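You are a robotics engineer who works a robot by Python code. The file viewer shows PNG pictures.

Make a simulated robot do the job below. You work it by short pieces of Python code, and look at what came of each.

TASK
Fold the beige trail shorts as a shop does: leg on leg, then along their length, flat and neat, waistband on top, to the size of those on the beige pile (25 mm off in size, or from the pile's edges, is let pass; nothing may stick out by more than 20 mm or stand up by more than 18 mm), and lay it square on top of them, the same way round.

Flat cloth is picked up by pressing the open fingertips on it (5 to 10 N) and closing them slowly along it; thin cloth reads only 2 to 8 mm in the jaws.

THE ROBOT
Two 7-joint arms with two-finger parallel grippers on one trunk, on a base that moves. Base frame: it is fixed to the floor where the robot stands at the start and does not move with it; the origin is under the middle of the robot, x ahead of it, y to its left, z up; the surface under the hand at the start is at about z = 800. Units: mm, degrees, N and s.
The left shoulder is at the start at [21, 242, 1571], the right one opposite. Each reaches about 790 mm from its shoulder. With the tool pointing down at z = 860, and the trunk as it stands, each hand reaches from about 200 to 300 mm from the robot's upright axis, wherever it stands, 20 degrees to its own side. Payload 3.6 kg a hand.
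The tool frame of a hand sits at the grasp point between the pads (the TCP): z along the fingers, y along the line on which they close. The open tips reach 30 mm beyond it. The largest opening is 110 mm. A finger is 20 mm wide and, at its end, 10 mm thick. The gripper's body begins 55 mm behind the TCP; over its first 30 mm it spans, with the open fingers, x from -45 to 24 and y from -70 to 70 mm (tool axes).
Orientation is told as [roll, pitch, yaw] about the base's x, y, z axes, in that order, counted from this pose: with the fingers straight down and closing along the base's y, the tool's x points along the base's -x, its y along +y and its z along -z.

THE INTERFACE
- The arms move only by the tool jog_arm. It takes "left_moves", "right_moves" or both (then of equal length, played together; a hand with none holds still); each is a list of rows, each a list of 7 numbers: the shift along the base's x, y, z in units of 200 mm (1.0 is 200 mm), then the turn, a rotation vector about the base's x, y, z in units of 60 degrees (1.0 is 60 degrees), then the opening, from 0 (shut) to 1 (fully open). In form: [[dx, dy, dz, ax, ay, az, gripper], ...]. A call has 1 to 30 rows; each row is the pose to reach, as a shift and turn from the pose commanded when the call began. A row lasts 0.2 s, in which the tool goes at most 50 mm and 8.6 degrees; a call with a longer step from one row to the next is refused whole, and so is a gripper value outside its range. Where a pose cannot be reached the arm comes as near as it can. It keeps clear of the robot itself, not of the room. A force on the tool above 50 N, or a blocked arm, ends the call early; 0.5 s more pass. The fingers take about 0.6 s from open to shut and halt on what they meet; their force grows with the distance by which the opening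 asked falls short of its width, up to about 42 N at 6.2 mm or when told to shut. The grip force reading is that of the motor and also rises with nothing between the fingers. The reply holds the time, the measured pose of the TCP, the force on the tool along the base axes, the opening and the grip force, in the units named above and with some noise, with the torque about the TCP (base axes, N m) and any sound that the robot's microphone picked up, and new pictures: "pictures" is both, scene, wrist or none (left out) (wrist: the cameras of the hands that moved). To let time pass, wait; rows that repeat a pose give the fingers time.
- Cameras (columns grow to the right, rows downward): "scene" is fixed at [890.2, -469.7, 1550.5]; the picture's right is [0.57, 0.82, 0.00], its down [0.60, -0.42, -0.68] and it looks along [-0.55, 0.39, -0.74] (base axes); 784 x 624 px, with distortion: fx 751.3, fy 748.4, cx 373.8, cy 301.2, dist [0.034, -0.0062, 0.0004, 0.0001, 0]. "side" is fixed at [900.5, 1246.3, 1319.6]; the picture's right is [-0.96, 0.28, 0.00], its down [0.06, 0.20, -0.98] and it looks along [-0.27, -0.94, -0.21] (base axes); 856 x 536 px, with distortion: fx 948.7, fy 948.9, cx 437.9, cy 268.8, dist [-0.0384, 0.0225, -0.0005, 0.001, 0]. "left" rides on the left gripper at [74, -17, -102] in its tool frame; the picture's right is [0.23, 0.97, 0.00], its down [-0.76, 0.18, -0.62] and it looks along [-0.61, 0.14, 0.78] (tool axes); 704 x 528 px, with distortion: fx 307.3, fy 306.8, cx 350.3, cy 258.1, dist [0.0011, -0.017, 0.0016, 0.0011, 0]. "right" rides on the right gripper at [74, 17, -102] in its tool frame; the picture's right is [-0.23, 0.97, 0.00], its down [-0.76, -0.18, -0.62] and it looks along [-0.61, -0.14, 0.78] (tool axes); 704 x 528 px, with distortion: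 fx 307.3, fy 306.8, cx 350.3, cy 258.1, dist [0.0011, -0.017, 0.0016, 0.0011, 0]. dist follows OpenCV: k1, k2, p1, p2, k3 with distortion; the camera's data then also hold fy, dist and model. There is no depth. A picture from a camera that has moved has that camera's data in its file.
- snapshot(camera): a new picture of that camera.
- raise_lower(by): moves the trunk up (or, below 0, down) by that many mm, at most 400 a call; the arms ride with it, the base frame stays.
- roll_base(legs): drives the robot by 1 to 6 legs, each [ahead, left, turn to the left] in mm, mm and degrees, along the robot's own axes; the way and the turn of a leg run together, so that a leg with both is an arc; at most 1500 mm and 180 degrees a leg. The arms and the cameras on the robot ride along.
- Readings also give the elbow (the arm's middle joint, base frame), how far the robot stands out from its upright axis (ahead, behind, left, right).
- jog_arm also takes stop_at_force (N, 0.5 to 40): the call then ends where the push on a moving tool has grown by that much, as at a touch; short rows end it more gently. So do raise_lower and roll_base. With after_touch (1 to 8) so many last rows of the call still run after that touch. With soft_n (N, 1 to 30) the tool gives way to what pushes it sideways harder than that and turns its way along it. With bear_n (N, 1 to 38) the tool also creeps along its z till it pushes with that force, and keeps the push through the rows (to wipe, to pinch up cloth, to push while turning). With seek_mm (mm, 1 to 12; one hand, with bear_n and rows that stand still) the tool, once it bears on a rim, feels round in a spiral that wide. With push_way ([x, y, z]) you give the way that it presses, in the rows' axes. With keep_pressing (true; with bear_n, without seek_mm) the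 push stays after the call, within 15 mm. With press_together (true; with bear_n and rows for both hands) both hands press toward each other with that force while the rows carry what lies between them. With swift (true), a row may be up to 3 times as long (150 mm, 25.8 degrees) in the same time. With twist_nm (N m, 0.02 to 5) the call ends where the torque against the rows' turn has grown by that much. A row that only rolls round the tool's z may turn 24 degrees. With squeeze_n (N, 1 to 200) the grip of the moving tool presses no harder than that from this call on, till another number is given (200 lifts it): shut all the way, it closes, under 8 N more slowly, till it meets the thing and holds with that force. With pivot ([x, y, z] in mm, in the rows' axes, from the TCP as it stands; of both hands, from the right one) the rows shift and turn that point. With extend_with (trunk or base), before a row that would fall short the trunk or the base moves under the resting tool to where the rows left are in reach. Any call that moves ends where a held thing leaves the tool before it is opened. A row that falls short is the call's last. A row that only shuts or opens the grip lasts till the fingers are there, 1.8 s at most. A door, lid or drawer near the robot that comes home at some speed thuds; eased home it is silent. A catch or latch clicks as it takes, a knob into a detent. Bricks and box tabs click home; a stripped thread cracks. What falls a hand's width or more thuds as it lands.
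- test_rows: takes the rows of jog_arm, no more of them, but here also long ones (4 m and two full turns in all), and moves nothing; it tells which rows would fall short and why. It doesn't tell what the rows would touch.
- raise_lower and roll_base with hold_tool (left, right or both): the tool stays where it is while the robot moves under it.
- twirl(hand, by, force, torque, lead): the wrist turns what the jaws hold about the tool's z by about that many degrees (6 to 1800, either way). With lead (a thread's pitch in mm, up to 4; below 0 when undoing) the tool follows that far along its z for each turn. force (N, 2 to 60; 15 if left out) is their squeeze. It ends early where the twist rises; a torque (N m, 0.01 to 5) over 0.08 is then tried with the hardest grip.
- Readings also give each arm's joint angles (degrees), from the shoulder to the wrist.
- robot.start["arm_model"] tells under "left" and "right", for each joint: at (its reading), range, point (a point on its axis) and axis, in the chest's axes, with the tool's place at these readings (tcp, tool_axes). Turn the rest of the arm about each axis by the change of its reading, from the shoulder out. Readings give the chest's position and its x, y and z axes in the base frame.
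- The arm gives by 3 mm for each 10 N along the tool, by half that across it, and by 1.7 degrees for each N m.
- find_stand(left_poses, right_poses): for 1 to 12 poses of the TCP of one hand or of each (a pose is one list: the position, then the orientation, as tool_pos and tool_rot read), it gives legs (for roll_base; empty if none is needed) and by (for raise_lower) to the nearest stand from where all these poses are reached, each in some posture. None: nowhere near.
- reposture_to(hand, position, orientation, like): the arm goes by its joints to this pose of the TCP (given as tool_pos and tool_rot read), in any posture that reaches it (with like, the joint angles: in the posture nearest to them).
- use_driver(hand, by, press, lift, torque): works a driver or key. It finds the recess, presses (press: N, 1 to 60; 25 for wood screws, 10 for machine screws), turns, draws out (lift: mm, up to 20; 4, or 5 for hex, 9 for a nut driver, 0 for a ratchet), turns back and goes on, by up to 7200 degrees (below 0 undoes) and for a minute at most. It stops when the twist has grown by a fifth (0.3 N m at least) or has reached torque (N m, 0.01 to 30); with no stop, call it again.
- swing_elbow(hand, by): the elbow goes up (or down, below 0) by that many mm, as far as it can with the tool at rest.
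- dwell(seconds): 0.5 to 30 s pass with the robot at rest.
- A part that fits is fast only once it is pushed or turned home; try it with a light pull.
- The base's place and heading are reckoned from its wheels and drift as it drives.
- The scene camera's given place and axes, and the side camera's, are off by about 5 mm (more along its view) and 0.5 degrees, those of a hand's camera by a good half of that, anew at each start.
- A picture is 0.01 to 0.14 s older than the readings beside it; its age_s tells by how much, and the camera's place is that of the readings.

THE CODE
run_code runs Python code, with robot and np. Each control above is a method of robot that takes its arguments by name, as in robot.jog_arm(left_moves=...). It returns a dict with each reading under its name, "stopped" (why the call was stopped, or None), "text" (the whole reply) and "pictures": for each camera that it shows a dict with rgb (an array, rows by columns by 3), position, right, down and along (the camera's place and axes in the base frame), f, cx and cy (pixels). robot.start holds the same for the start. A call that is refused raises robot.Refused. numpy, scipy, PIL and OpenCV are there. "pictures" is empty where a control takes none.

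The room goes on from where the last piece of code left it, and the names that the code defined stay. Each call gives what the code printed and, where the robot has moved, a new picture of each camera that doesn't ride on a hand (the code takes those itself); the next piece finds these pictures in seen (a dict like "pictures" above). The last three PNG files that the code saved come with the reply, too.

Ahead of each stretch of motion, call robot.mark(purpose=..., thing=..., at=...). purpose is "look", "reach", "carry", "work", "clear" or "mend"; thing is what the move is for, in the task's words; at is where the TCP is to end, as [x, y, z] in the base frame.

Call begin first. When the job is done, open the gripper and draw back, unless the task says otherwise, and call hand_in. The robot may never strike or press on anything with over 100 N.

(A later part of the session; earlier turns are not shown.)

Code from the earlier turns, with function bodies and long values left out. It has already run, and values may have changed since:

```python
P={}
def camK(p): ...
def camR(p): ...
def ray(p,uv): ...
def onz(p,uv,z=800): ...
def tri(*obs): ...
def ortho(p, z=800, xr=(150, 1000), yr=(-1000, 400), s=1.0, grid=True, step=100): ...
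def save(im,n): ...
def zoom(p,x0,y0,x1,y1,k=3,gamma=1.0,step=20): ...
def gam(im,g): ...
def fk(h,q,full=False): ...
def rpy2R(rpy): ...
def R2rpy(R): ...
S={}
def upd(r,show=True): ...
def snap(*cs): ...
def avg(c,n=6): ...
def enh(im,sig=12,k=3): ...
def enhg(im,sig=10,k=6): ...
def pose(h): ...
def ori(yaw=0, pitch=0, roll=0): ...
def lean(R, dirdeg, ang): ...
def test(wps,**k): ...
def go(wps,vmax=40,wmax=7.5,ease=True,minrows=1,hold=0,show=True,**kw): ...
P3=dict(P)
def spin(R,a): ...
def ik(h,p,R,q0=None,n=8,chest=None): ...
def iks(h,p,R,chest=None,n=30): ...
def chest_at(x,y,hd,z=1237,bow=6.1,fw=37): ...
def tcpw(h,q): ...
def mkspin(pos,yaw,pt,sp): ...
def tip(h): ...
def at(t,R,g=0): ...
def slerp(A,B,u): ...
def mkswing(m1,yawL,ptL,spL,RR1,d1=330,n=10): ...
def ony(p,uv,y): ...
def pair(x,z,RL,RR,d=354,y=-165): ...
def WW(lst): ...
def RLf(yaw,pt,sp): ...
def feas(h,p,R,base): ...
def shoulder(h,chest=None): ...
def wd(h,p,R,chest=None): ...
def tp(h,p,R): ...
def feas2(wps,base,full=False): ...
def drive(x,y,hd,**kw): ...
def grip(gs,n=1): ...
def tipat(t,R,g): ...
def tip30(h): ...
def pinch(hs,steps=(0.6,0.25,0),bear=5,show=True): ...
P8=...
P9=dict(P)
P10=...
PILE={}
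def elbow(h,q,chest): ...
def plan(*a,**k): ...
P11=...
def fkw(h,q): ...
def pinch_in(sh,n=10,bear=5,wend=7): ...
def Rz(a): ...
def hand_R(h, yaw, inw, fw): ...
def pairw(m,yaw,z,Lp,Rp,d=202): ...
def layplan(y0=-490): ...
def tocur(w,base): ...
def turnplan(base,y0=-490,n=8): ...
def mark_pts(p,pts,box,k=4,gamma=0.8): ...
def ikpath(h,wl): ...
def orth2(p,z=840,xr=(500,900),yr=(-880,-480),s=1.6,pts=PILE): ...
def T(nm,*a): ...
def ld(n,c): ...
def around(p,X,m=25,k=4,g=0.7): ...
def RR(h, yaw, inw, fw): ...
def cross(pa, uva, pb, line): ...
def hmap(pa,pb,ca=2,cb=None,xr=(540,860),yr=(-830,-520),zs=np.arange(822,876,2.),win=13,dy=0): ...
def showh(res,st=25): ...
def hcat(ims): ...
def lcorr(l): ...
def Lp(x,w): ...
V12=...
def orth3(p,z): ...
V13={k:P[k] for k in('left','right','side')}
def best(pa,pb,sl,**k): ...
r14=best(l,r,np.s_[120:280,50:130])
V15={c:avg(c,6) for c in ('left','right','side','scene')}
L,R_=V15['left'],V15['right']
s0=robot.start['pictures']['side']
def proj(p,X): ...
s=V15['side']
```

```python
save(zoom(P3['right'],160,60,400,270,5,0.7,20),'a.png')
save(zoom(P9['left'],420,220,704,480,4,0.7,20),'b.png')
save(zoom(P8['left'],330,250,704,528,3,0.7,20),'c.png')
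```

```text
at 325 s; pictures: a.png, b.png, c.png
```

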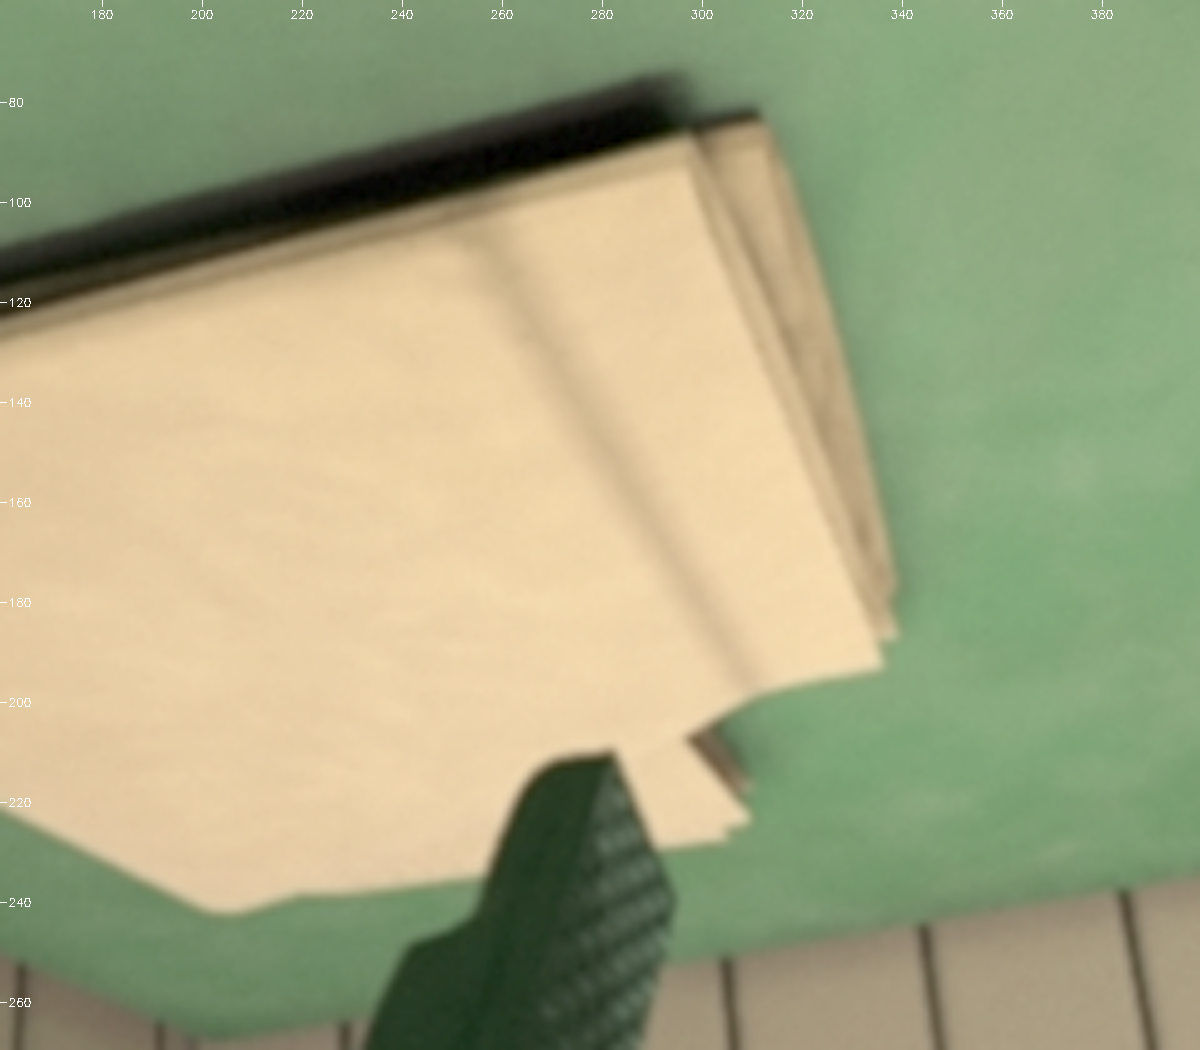

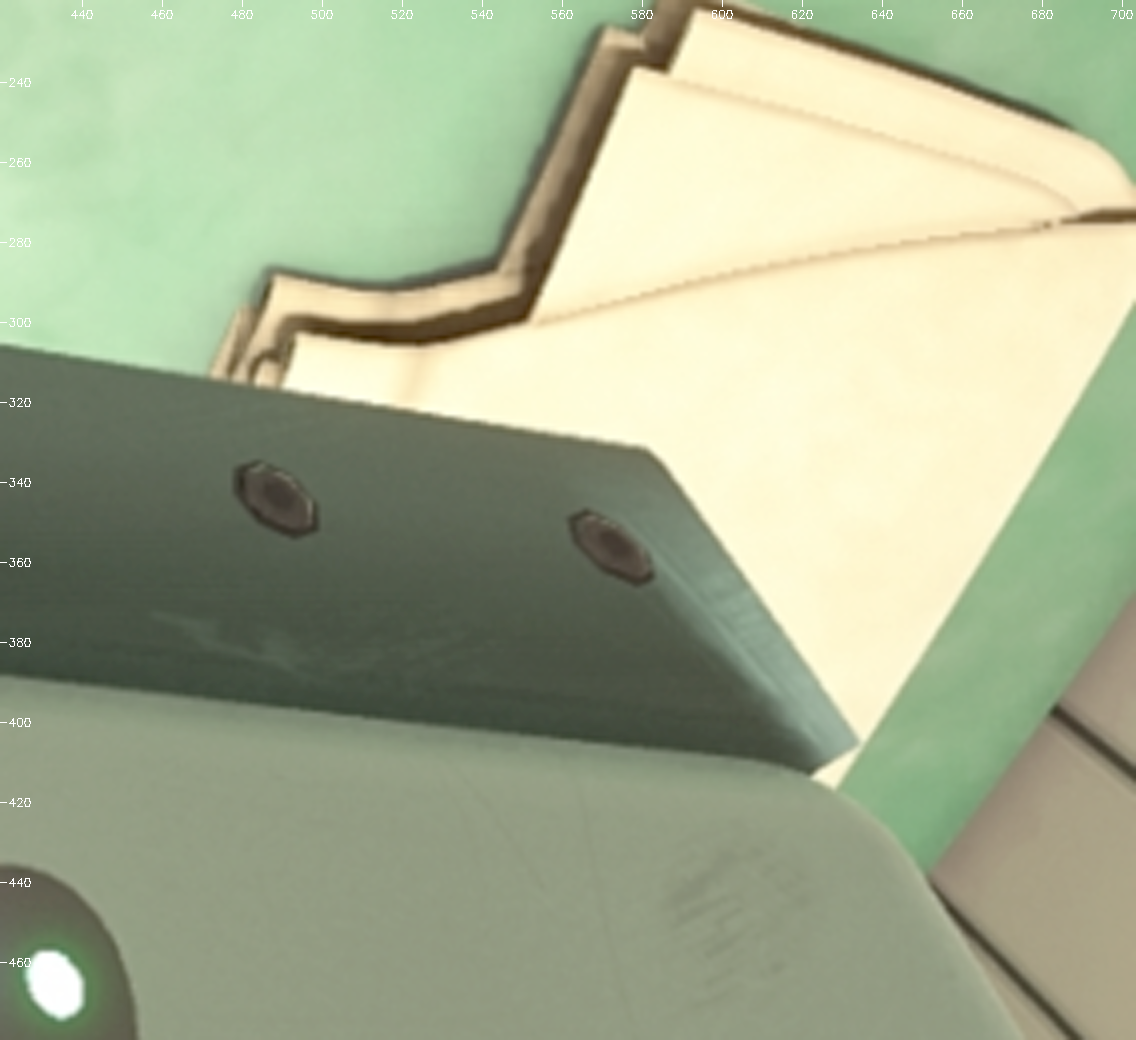

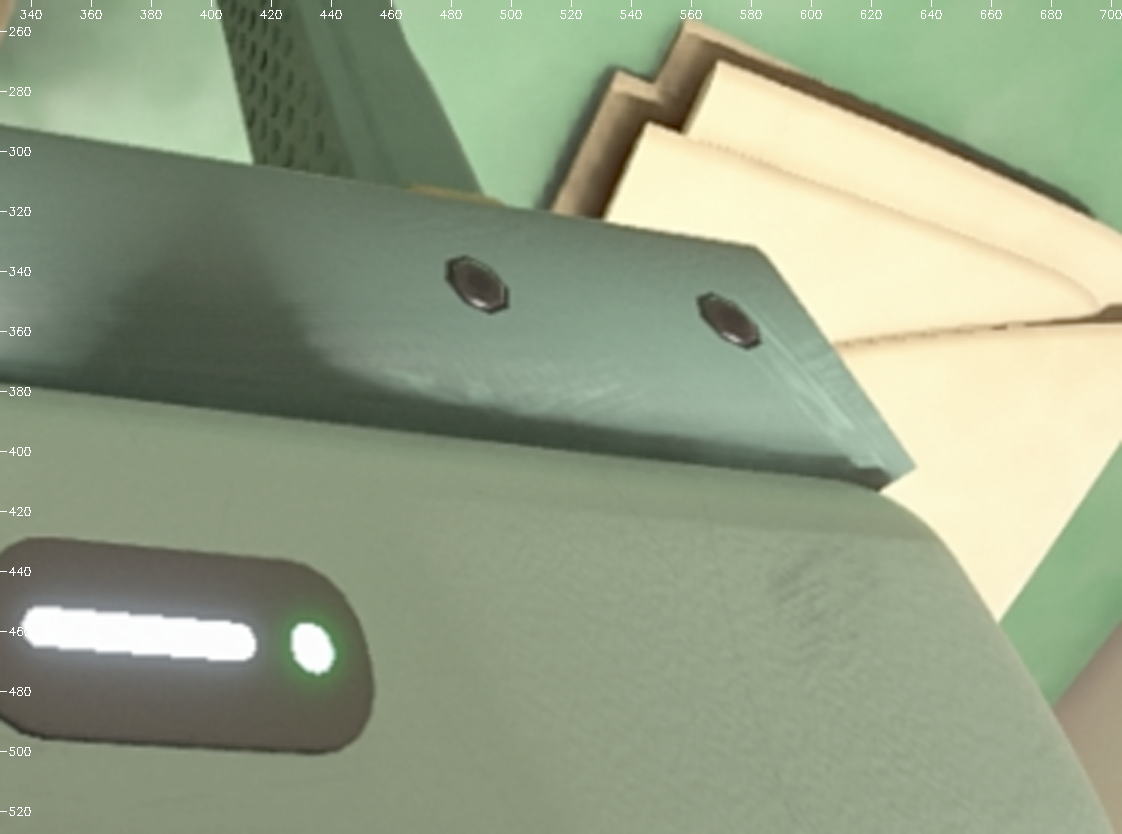

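```python
import linecache
save(np.vstack([zoom(V[ 'side'],180,275,360,345,6,0.6,10) for V in (V12,V13,V15)]),'a.png')
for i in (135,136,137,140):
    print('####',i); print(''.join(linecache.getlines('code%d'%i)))
showh(r14)
```

```text
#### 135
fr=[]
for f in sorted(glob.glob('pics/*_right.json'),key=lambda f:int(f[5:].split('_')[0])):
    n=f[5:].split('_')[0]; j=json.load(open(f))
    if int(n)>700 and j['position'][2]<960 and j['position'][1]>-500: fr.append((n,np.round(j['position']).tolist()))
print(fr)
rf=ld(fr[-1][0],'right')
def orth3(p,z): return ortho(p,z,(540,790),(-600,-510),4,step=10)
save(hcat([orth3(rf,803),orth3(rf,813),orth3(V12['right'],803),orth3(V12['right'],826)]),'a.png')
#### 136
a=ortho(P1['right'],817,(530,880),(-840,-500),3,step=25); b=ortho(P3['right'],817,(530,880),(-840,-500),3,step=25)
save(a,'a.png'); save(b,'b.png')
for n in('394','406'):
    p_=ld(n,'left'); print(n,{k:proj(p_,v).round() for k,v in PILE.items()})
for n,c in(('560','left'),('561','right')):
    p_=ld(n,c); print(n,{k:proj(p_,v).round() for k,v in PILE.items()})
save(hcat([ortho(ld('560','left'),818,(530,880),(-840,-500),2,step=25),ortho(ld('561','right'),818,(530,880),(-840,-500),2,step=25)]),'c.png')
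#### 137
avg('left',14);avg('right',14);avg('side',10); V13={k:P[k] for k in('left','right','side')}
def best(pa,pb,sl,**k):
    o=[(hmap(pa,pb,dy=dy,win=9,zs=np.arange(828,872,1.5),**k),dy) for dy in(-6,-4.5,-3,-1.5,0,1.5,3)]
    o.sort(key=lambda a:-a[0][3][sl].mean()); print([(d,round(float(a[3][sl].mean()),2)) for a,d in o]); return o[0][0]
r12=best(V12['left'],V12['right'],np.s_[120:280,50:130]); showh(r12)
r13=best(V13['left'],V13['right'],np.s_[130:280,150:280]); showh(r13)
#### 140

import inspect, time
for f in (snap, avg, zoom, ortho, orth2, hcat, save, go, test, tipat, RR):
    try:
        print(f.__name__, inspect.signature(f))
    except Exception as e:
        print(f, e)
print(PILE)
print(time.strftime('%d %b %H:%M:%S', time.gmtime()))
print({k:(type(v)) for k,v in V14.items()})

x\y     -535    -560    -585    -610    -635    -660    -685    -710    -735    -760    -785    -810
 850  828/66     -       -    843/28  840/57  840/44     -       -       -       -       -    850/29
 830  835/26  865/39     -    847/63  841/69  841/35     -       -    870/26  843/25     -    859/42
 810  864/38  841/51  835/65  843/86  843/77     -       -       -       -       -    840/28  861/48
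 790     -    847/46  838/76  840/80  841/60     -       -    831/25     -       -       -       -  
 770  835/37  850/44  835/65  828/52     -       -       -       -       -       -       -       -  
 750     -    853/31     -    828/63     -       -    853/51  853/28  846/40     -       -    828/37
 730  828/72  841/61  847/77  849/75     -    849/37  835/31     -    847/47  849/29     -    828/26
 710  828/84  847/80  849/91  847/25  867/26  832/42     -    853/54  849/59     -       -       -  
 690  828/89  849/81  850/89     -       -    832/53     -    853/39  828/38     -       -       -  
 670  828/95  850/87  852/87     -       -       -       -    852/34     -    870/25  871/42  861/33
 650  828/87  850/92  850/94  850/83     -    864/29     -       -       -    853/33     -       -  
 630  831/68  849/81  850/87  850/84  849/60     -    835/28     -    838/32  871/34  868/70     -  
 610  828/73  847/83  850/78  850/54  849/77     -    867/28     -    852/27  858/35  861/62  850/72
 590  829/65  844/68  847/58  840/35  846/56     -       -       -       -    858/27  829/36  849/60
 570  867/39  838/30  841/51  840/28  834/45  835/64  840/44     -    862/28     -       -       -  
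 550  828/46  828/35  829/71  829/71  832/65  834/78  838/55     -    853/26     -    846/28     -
at 325 s; pictures: a.png
```

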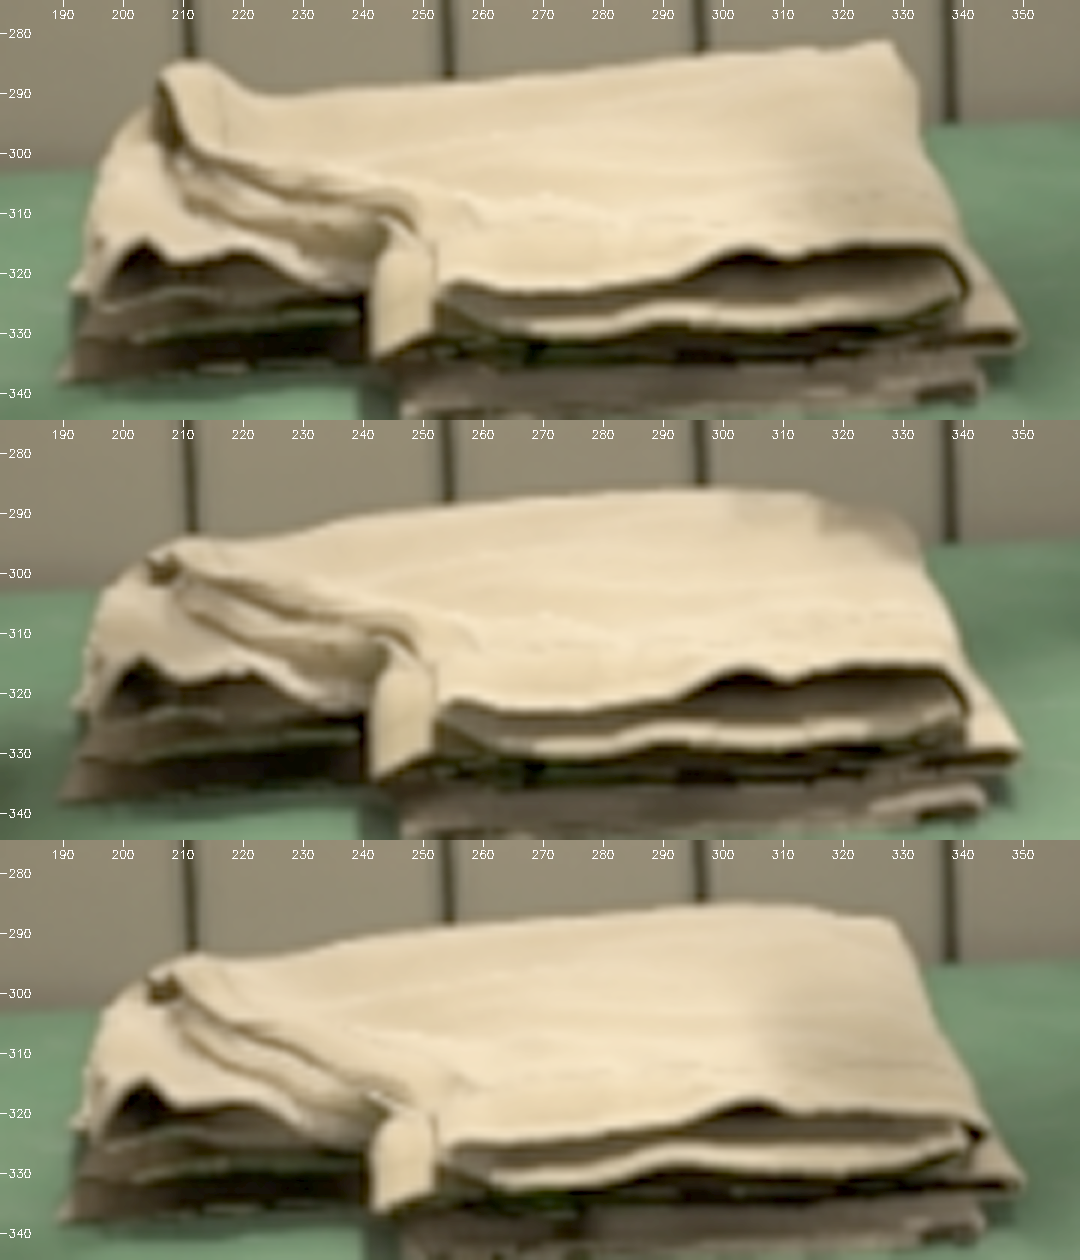

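```python
save(hcat([np.asarray(P11['left']['rgb']).astype(np.uint8),np.asarray(P11['right']['rgb']).astype(np.uint8)]),'a.png')
save(hcat([np.asarray(P10['left']['rgb']).astype(np.uint8),np.asarray(P10['right']['rgb']).astype(np.uint8)]),'b.png')
save(np.vstack([zoom(V['side'],120,290,480,450,3,0.7,20) for V in (P10,P11)]),'c.png')
```

```text
at 325 s; pictures: a.png, b.png, c.png
```

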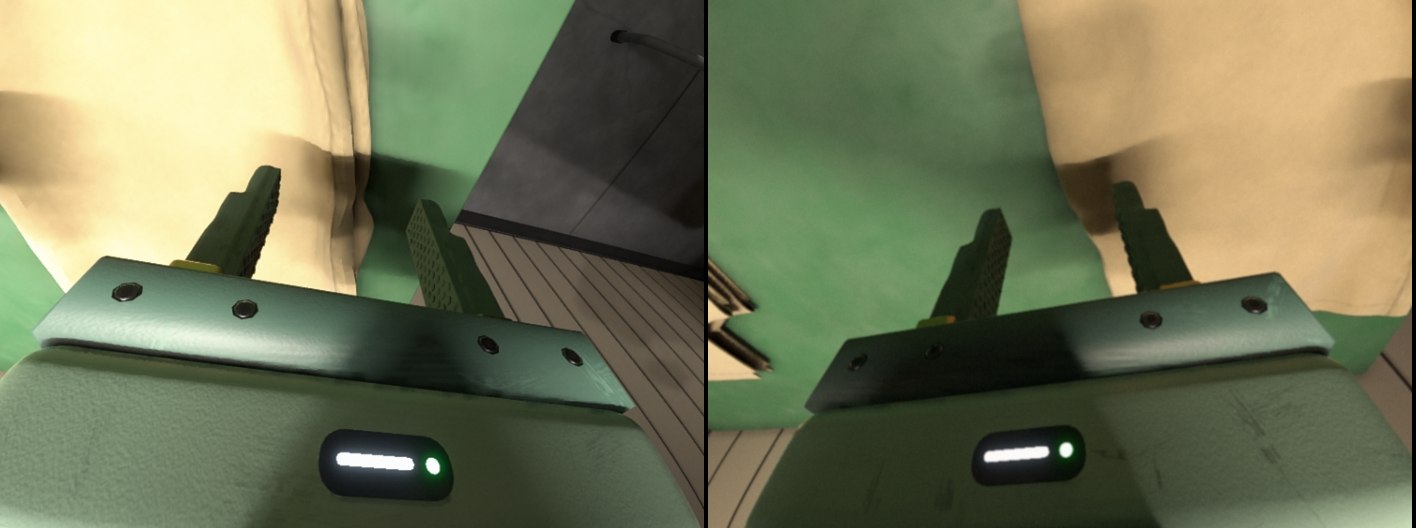

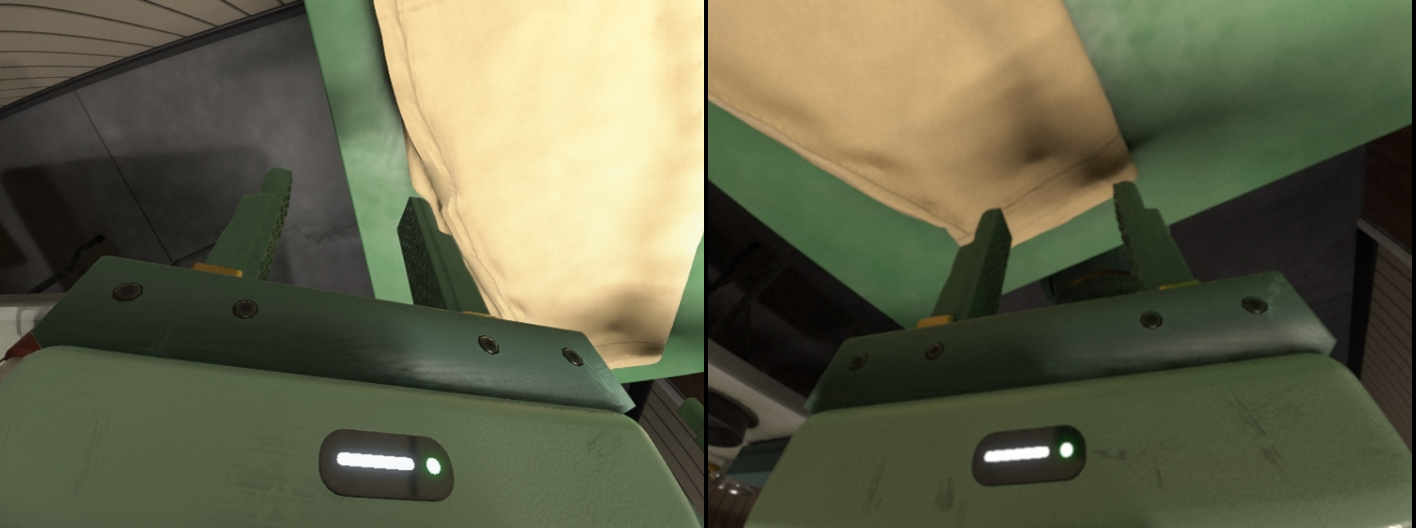

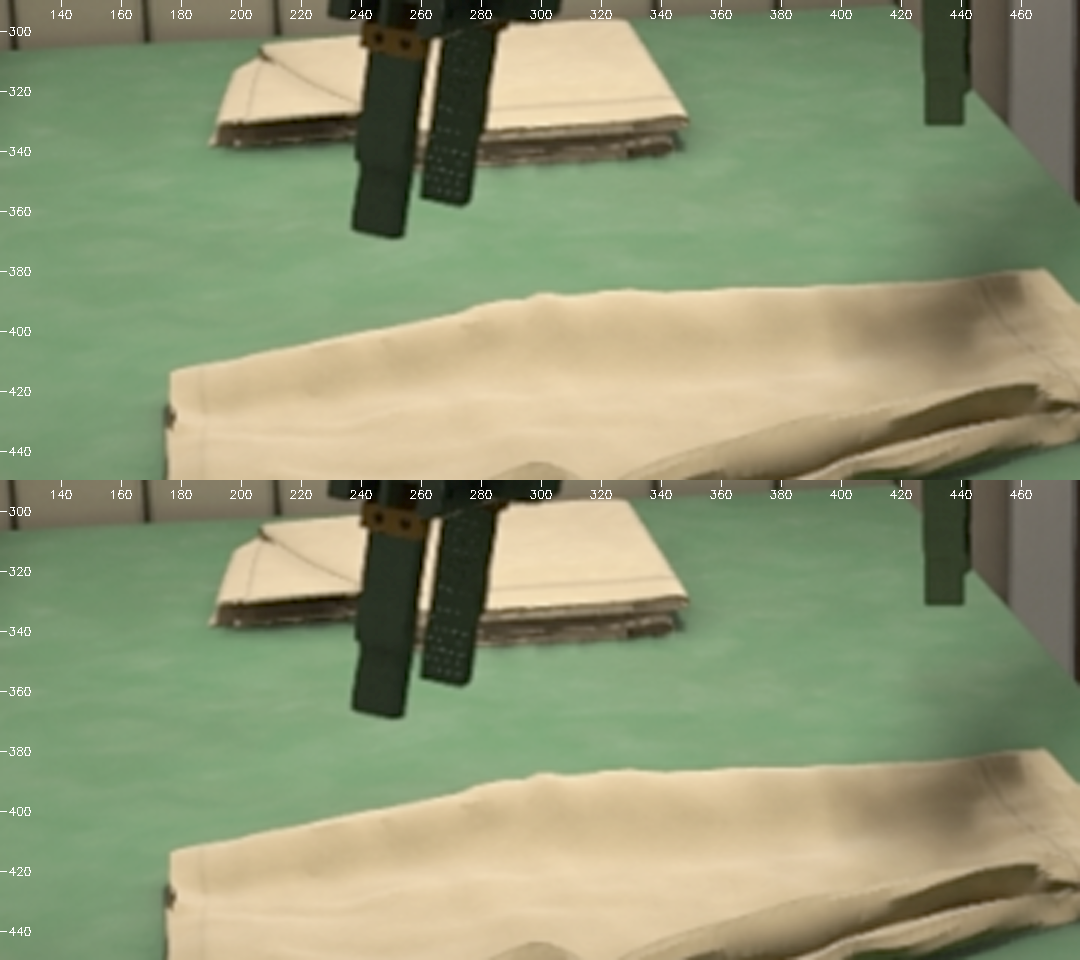

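```python
def proj(p,X):
    X=np.asarray(X,float); sh=X.shape[:-1]
    Rm=np.array([p['right'],p['down'],p['along']],float)
    C=(X.reshape(-1,3)-np.asarray(p['position']))@Rm.T
    x,y=C[:,0]/C[:,2],C[:,1]/C[:,2]
    d=np.asarray(p.get('dist',[0,0,0,0,0]),float); k1,k2,p1,p2,k3=d
    r2=x*x+y*y; rad=1+k1*r2+k2*r2*r2+k3*r2**3
    xd=x*rad+2*p1*x*y+p2*(r2+2*x*x); yd=y*rad+p1*(r2+2*y*y)+2*p2*x*y
    return np.stack([p['cx']+p['f']*xd,p['cy']+p.get('fy',p['f'])*yd],-1).reshape(sh+(2,))
print(V15['left'].keys()); print(proj(V15['left'],onz(V15['left'],(114,11),806)[0]))
import copy
res=[]
for dx in (-6,-4,-2,0,2,4,6):
    pb=dict(P11['right']); pb['position']=np.asarray(pb['position'])+[dx,0,0]
    o=hmap(P11['left'],pb,ca=2,cb=None,xr=(420,700),yr=(-170,60),zs=np.arange(792,840,1.5),win=11)
    res.append((o[3].mean(),dx,o))
res.sort(key=lambda a:-a[0]); print([(round(a,2),d) for a,d,_ in res]); showh(res[0][2])
```

```text
dict_keys(['position', 'right', 'down', 'along', 'f', 'cx', 'cy', 'fy', 'dist', 'model', 'age_s', 'rgb'])
[114.  11.]
[(np.float32(0.15), -2), (np.float32(0.12), -4), (np.float32(0.12), 0), (np.float32(0.1), -6), (np.float32(0.08), 2), (np.float32(0.07), 4), (np.float32(0.06), 6)]
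x\y       45      20      -5     -30     -55     -80    -105    -130    -155
 690  799/30  805/64  808/85  808/85  811/70  811/80  813/66  805/71  795/39
 670  799/53  801/57  808/79  808/78  811/72  811/81  811/72  804/59  796/34
 650     -    817/36  808/32  810/50  811/73  811/61     -       -       -  
 630     -    819/25     -       -    838/33     -       -    834/25     -  
 610     -       -       -       -    838/34     -       -       -       -  
 590     -       -       -       -    835/37     -       -       -       -  
 570     -       -       -       -       -       -       -       -       -  
 550     -       -       -       -       -       -       -       -       -  
 530     -       -       -       -       -       -       -       -       -  
 510     -       -       -       -       -       -       -       -       -  
 490     -       -       -       -       -       -       -       -       -  
 470     -       -       -       -       -       -       -       -       -  
 450     -       -       -       -       -       -       -       -       -  
 430     -       -       -       -       -       -       -       -       -
at 325 s; pictures: none, as the robot has not moved
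```

```python
g=50/110
for fw in (6,10,14,18):
    Rl=RR('left',-93,0,fw)
    W={'left':[((765,-735,965),RR('left',-95,1,(fw+7)/2),0.6),tipat((745,-797,885),Rl,g),tipat((745,-797,855),Rl,g)],
       'right':[((510,-615,1030),RR('right',-52,4,2),0.9),((470,-635,1035),RR('right',-42,4,1),0.9),((450,-645,1035),RR('right',-36,4,0),0.9)]}
    Wl={'left':W['left']+[tipat((745,-797,826),Rl,g),tipat((745,-797,875),Rl,g),tipat((625,-791,875),Rl,g),tipat((625,-791,826),Rl,g)]}
    print(fw,test(W,vmax=30)['text'][:200]); print('   ',test(Wl,vmax=40)['text'][:300])
ikpath('right',W['right'])
```

```text
11 rows: every row is in reach
6 every row is in reach
18 rows: every row is in reach
    every row is in reach
11 rows: every row is in reach
10 every row is in reach
17 rows: every row is in reach
    every row is in reach
11 rows: every row is in reach
14 every row is in reach
17 rows: every row is in reach
    every row is in reach
11 rows: every row is in reach
18 every row is in reach
17 rows: every row is in reach
    every row is in reach
right [ 510 -615 1030] 0.0 [  80.   -1.  -79.  106.  120. -131.  152.] [ 305. -816. 1153.] 407
right [ 470 -635 1035] 0.0 [  79.    6.  -77.  116.  124. -133.  145.] [ 275. -840. 1149.] 368
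right [ 450 -645 1035] 0.0 [  77.   10.  -76.  120.  125. -135.  140.] [ 255. -851. 1139.] 349
at 325 s; pictures: scene, side
```

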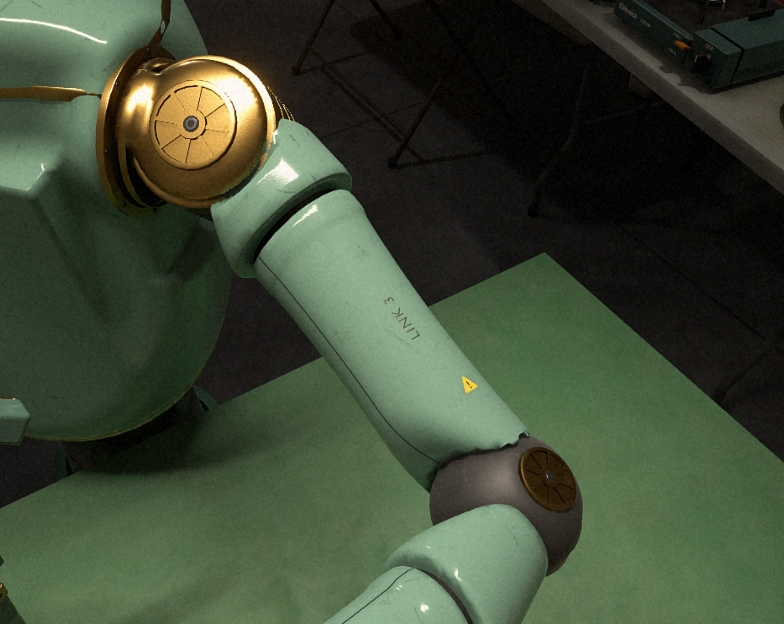

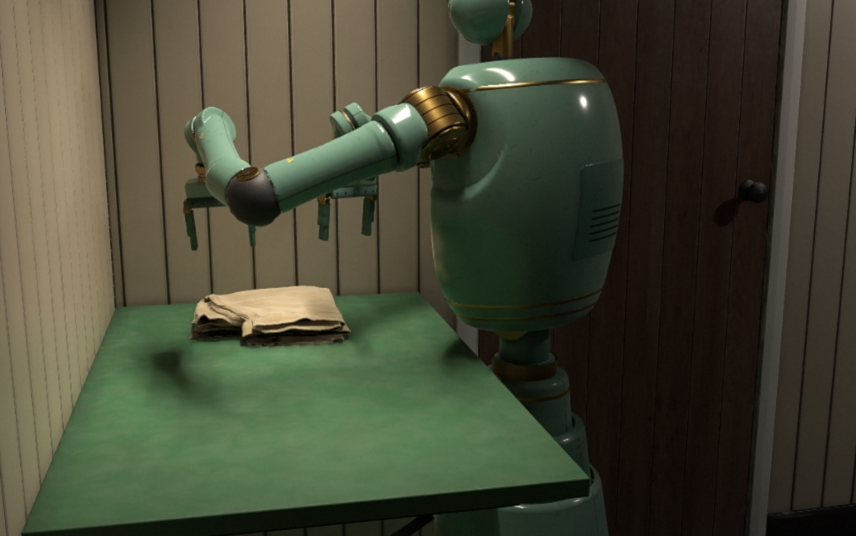

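```python
Rl=RR('left',-93,0,4); g=50/110
Rend=((480,-590,1045),RR('right',-48,4,2),0.9)
W={'left':[((770,-720,975),RR('left',-96,2,5),0.62),tipat((745,-797,890),Rl,g),tipat((745,-797,858),Rl,g)],
   'right':[((520,-593,1033),RR('right',-56,4,3),0.9),((492,-591,1042),RR('right',-50,4,2),0.9),Rend]}
rest=[tipat((745,-797,826),Rl,g),tipat((745,-797,875),Rl,g),tipat((628,-791,875),Rl,g),tipat((628,-791,826),Rl,g),tipat((628,-791,875),Rl,g),
      tipat((660,-595,875),Rl,g),tipat((660,-595,830),Rl,g),tipat((660,-510,875),Rl,g),tipat((660,-510,828),Rl,g)]
test({'left':W['left']+rest,'right':W['right']+[Rend]*len(rest)},vmax=40)
ikpath('right',W['right']); ikpath('left',W['left']+rest[::2])
print(S['right_elbow'],S['left_elbow'])
```

```text
41 rows: every row is in reach
right [ 520 -593 1033] 0.0 [  82.   -6.  -81.  103.  120. -130.  157.] [ 325. -797. 1164.] 418
right [ 492 -591 1042] 0.0 [  83.   -3.  -81.  111.  123. -130.  156.] [ 315. -811. 1169.] 390
right [ 480 -590 1045] 0.0 [  84.   -1.  -81.  114.  125. -130.  156.] [ 308. -819. 1174.] 378
left [ 770 -720  975] 0.0 [  66.   27.  -50.   74.  103. -124.   32.] [ 723. -425. 1106.] 514
left [ 745. -795.  920.] 0.0 [  70.   11.  -55.   49.   87. -108.   22.] [ 674. -500. 1113.] 570
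left [ 745. -795.  888.] 0.0 [  69.    9.  -56.   44.   84. -102.   17.] [ 664. -506. 1107.] 578
left [ 745. -795.  856.] 0.0 [ 68.   7. -57.  37.  81. -95.  11.] [ 655. -512. 1101.] 588
left [ 628. -789.  905.] 0.0 [  65.   12.  -65.   71.   91. -111.   46.] [ 667. -488. 1084.] 521
left [ 628. -789.  905.] 0.0 [  65.   12.  -65.   71.   91. -111.   46.] [ 667. -488. 1084.] 521
left [ 660. -593.  860.] 0.0 [  48.   46.  -65.  111.   88. -104.   49.] [ 731. -301. 1067.] 387
left [ 660. -508.  858.] 0.0 [ 40.  61. -64. 124.  83. -95.  46.] [ 737. -221. 1097.] 332
[333.9, -782.9, 1157.0] [759.0, -278.0, 1125.1]
at 325 s; pictures: scene, side
```

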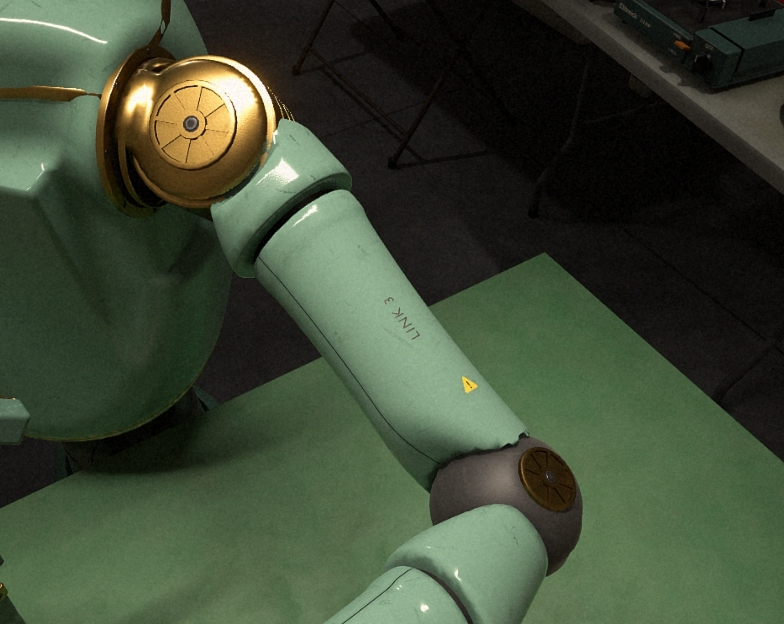

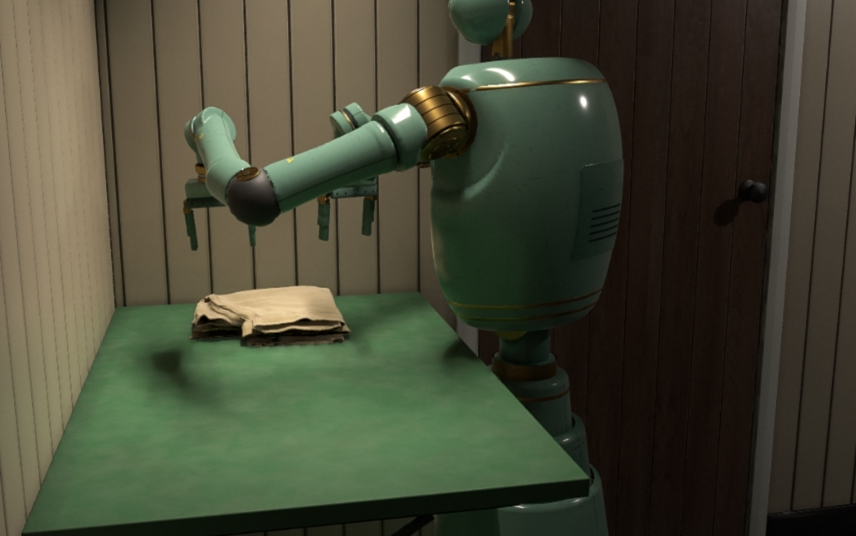

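```python
Rl=RR('left',-93,0,10)
W={'left':[((770,-720,975),RR('left',-96,2,9),0.62),tipat((745,-797,890),Rl,g),tipat((745,-797,858),Rl,g)],
   'right':[((520,-593,1033),RR('right',-56,4,3),0.9),((492,-591,1042),RR('right',-50,4,2),0.9),Rend]}
robot.mark(purpose='reach',thing='beige trail shorts',at=W['left'][-1][0].tolist())
go(W,vmax=32,show=False)
Wp={'left':[tipat((745,-797,824),Rl,g)]}
robot.mark(purpose='work',thing='beige trail shorts',at=Wp['left'][-1][0].tolist())
r=go(Wp,vmax=5,ease=False,stop_at_force=8); print(tip30('left'))
avg('side',5);l=avg('left',3);r=avg('right',3)
save(np.vstack([zoom(V15['side'],180,275,360,345,6,0.6,10),zoom(P['side'],180,275,360,345,6,0.6,10)]),'a.png')
save(hcat([zoom(l,100,0,600,300,1,1.0,40),zoom(r,200,0,704,300,1,0.8,40)]),'b.png')
```

```text
stopped stopped in row 7 (left hand): the force on the tool changed by as much as was asked; the commanded pose now lies on the row's line, as far along as the tool got t 329.4
left [745.0, -792.8, 861.6] [0.2, -10.0, -92.9] F [0.9, 0.9, 4.6] w 49.8 g 0.0 q [60.5, 10.2, -45.7, 49.6, 72.8, -96.6, 12.5]
right [478.6, -589.8, 1045.0] [1.8, -4.2, -48.1] F [0.0, 0.1, 0.6] w 99.6 g 0.1 q [84.2, -1.1, -81.4, 114.1, 123.9, -128.6, 155.4]
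base [239.0, -405.3, -51.3] chest [265.6, -436.0, 1236.3]
[ 744.8 -798.   832.1]
at 329 s; pictures: scene, side, a.png, b.png
```

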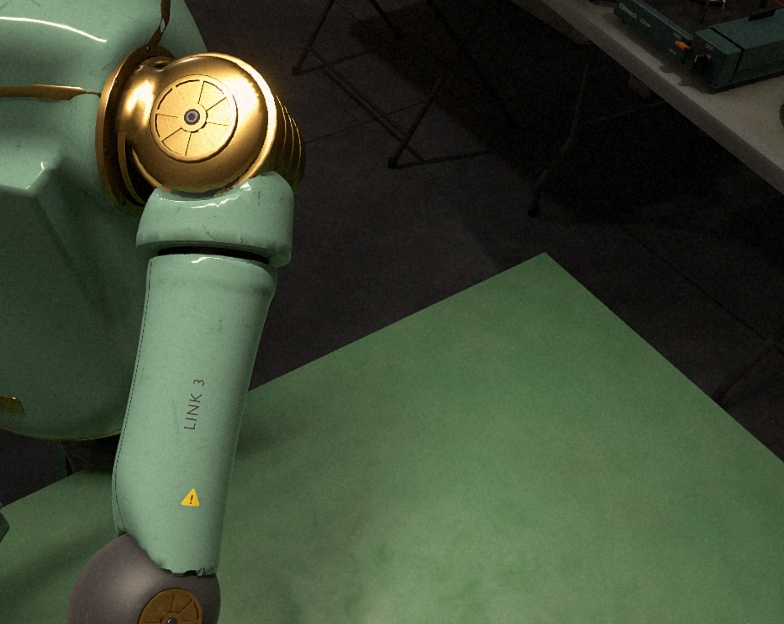

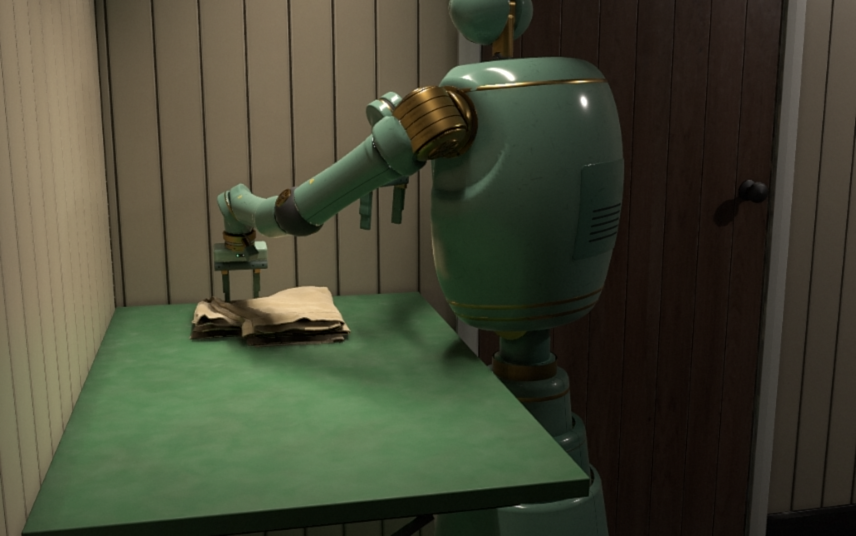

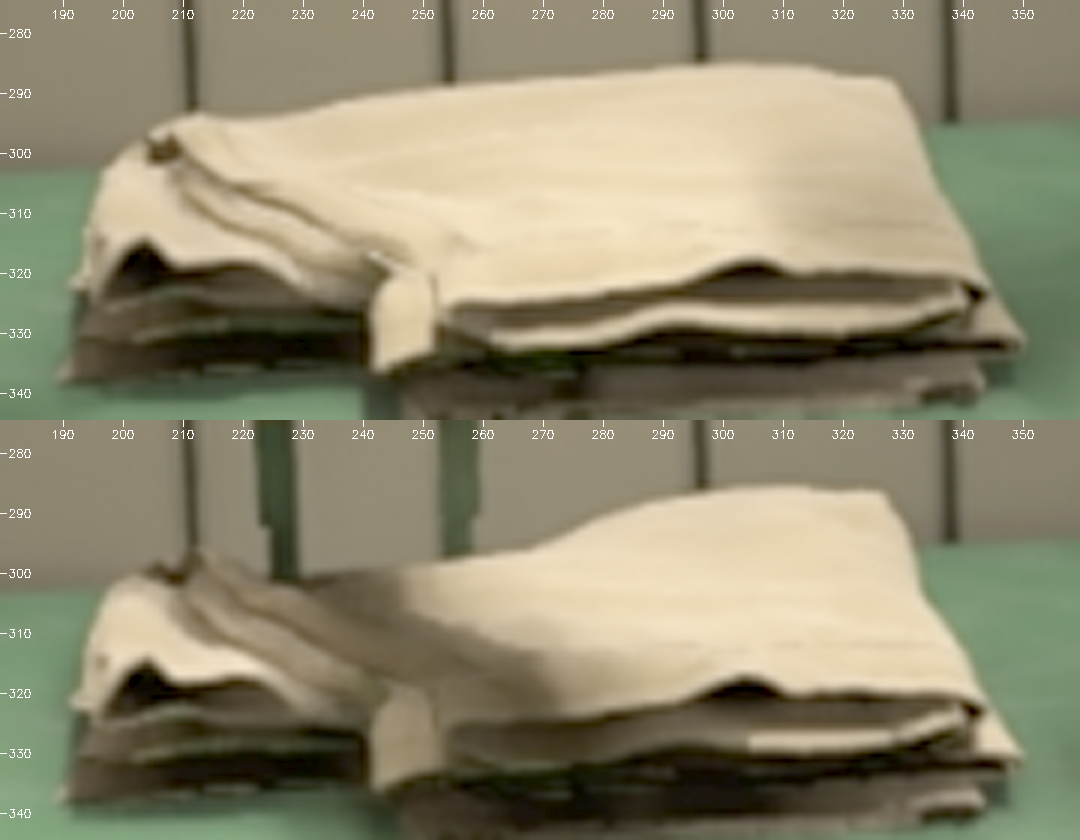

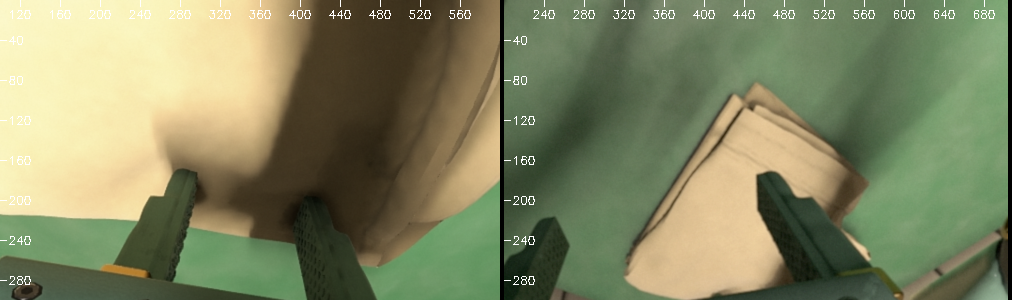

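```python
Wa={'left':[tipat((745,-797,868),Rl,g),tipat((690,-794,878),Rl,g),tipat((630,-790,872),Rl,g),tipat((630,-790,856),Rl,g)]}
Wp={'left':[tipat((630,-790,824),Rl,g)]}
robot.mark(purpose='work',thing='beige trail shorts',at=Wp['left'][-1][0].tolist())
go(Wa,vmax=25,show=False)
go(Wp,vmax=5,ease=False,stop_at_force=8); print(tip30('left'))
sp=avg('side',4)
Rm=RR('left',-93,0,3)
Wb={'left':[tipat((630,-790,868),Rl,g),tipat((645,-740,885),RR('left',-93,0,7),0.5),tipat((665,-690,885),Rm,0.55)]}
robot.mark(purpose='work',thing='beige trail shorts',at=Wb['left'][-1][0].tolist())
go(Wb,vmax=25)
avg('side',6);l=avg('left',6);r=avg('right',6); V16={k:P[k] for k in('left','right','side')}
save(np.vstack([zoom(V15['side'],180,275,360,345,6,0.6,10),zoom(sp,180,275,360,345,6,0.6,10),zoom(P['side'],180,275,360,345,6,0.6,10)]),'a.png')
save(hcat([zoom(l,0,0,704,330,1,1.0,40),zoom(r,200,0,704,330,1,0.8,40)]),'b.png')
```

```text
stopped stopped in row 7 (left hand): the force on the tool changed by as much as was asked; the commanded pose now lies on the row's line, as far along as the tool got t 333.6
left [630.6, -785.8, 861.7] [0.2, -10.4, -93.0] F [1.2, -0.2, 5.0] w 49.8 g 0.1 q [51.3, 9.9, -50.5, 73.8, 72.6, -106.9, 35.8]
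right [478.6, -589.9, 1045.0] [1.8, -4.2, -48.1] F [0.0, 0.2, 0.5] w 99.6 g 0.0 q [84.2, -1.1, -81.3, 114.1, 123.9, -128.6, 155.4]
base [239.0, -405.3, -51.3] chest [265.7, -436.1, 1236.3]
[ 630.4 -791.2  832.2]
stopped None t 335.4
left [665.3, -686.7, 912.7] [0.0, -2.8, -92.8] F [0.8, 0.8, 0.3] w 60.3 g 0.1 q [50.9, 26.3, -50.1, 95.8, 96.7, -129.4, 54.2]
right [478.9, -590.2, 1044.9] [1.8, -4.2, -48.2] F [0.2, 0.1, 0.5] w 99.6 g 0.0 q [84.2, -1.1, -81.3, 114.1, 123.9, -128.6, 155.4]
base [239.0, -405.3, -51.3] chest [266.0, -436.4, 1236.3]
at 335 s; pictures: scene, side, a.png, b.png
```

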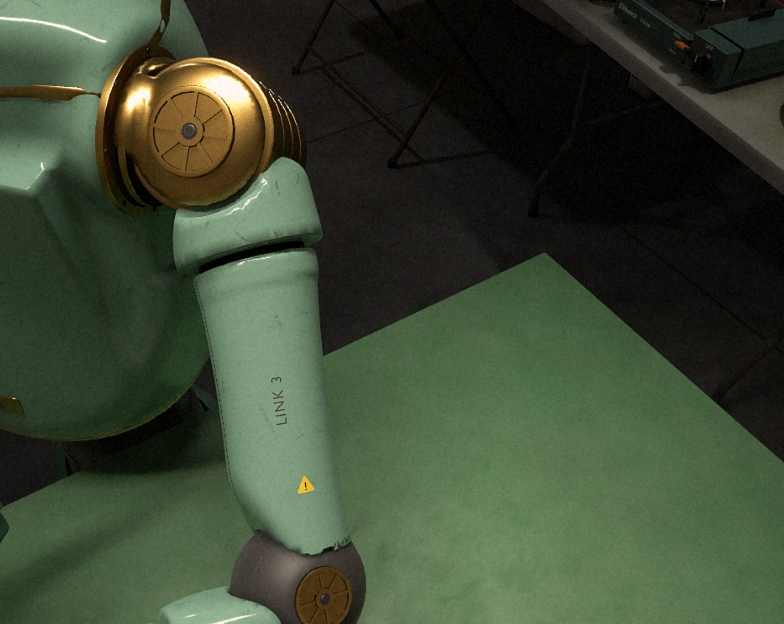

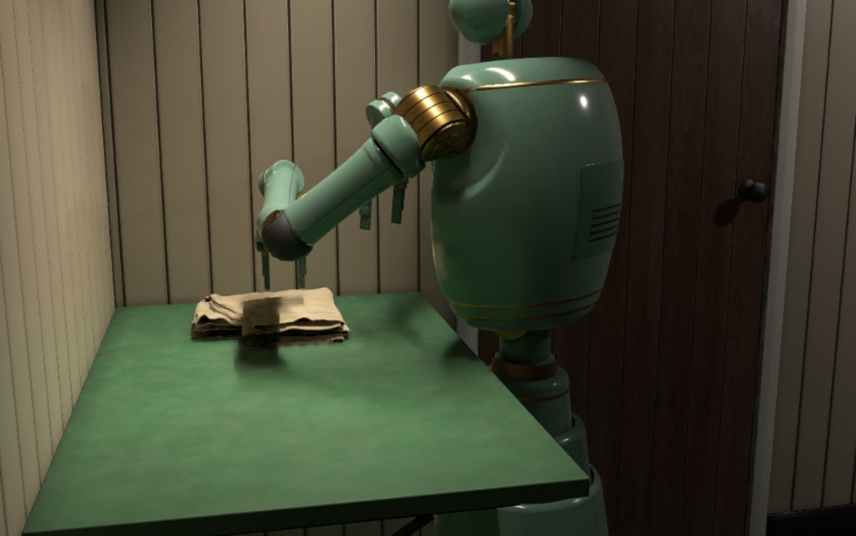

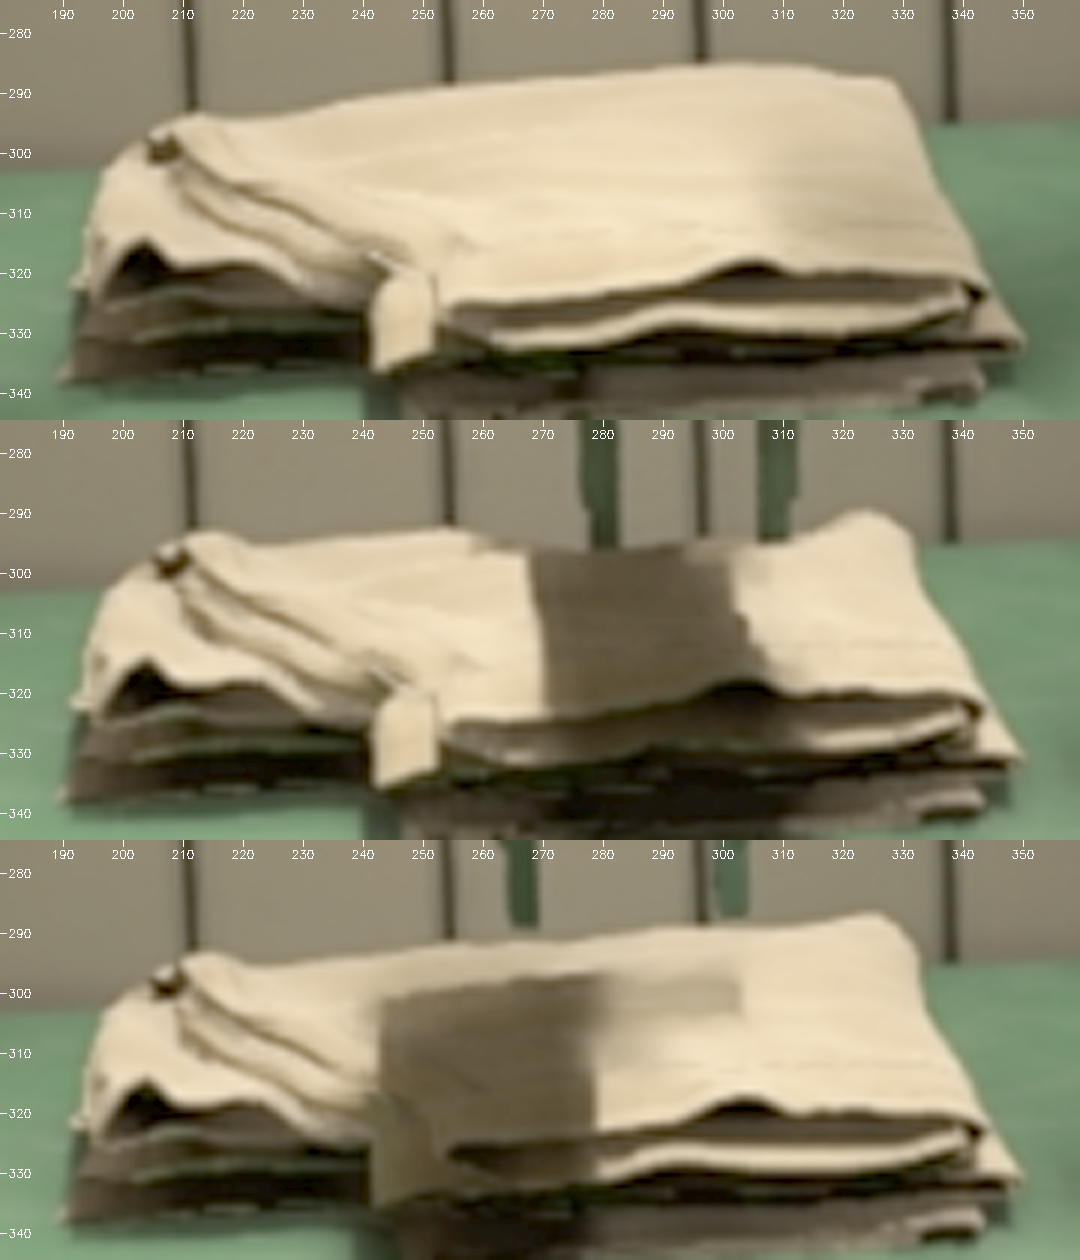

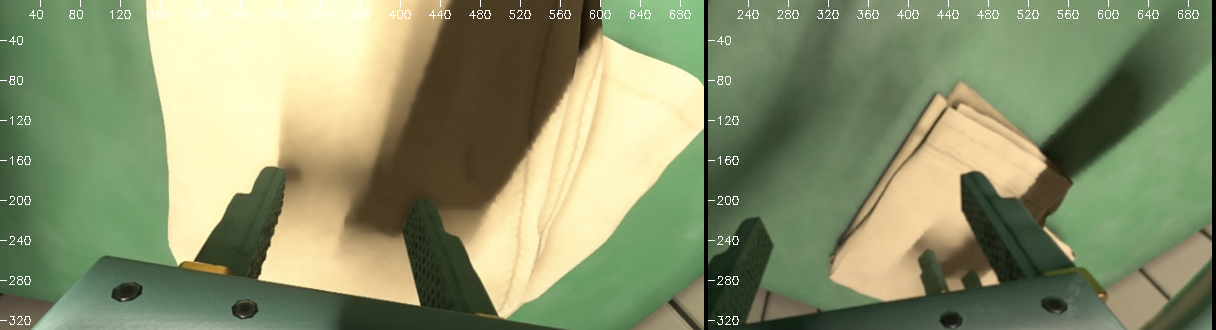

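```python
l,r=V16['left'],V16['right']
print(np.round(l['position']),np.round(r['position']))
ims=[]
for z in (838,848):
    ims.append(np.hstack([ortho(l,z,(540,800),(-800,-520),2,step=25),ortho(r,z,(540,800),(-800,-520),2,step=25)]))
save(np.vstack(ims),'a.png')
save(zoom(r,300,60,600,320,4,0.8,20),'b.png')
```

```text
[ 652. -606. 1010.] [ 434. -520. 1142.]
at 335 s; pictures: a.png, b.png
```

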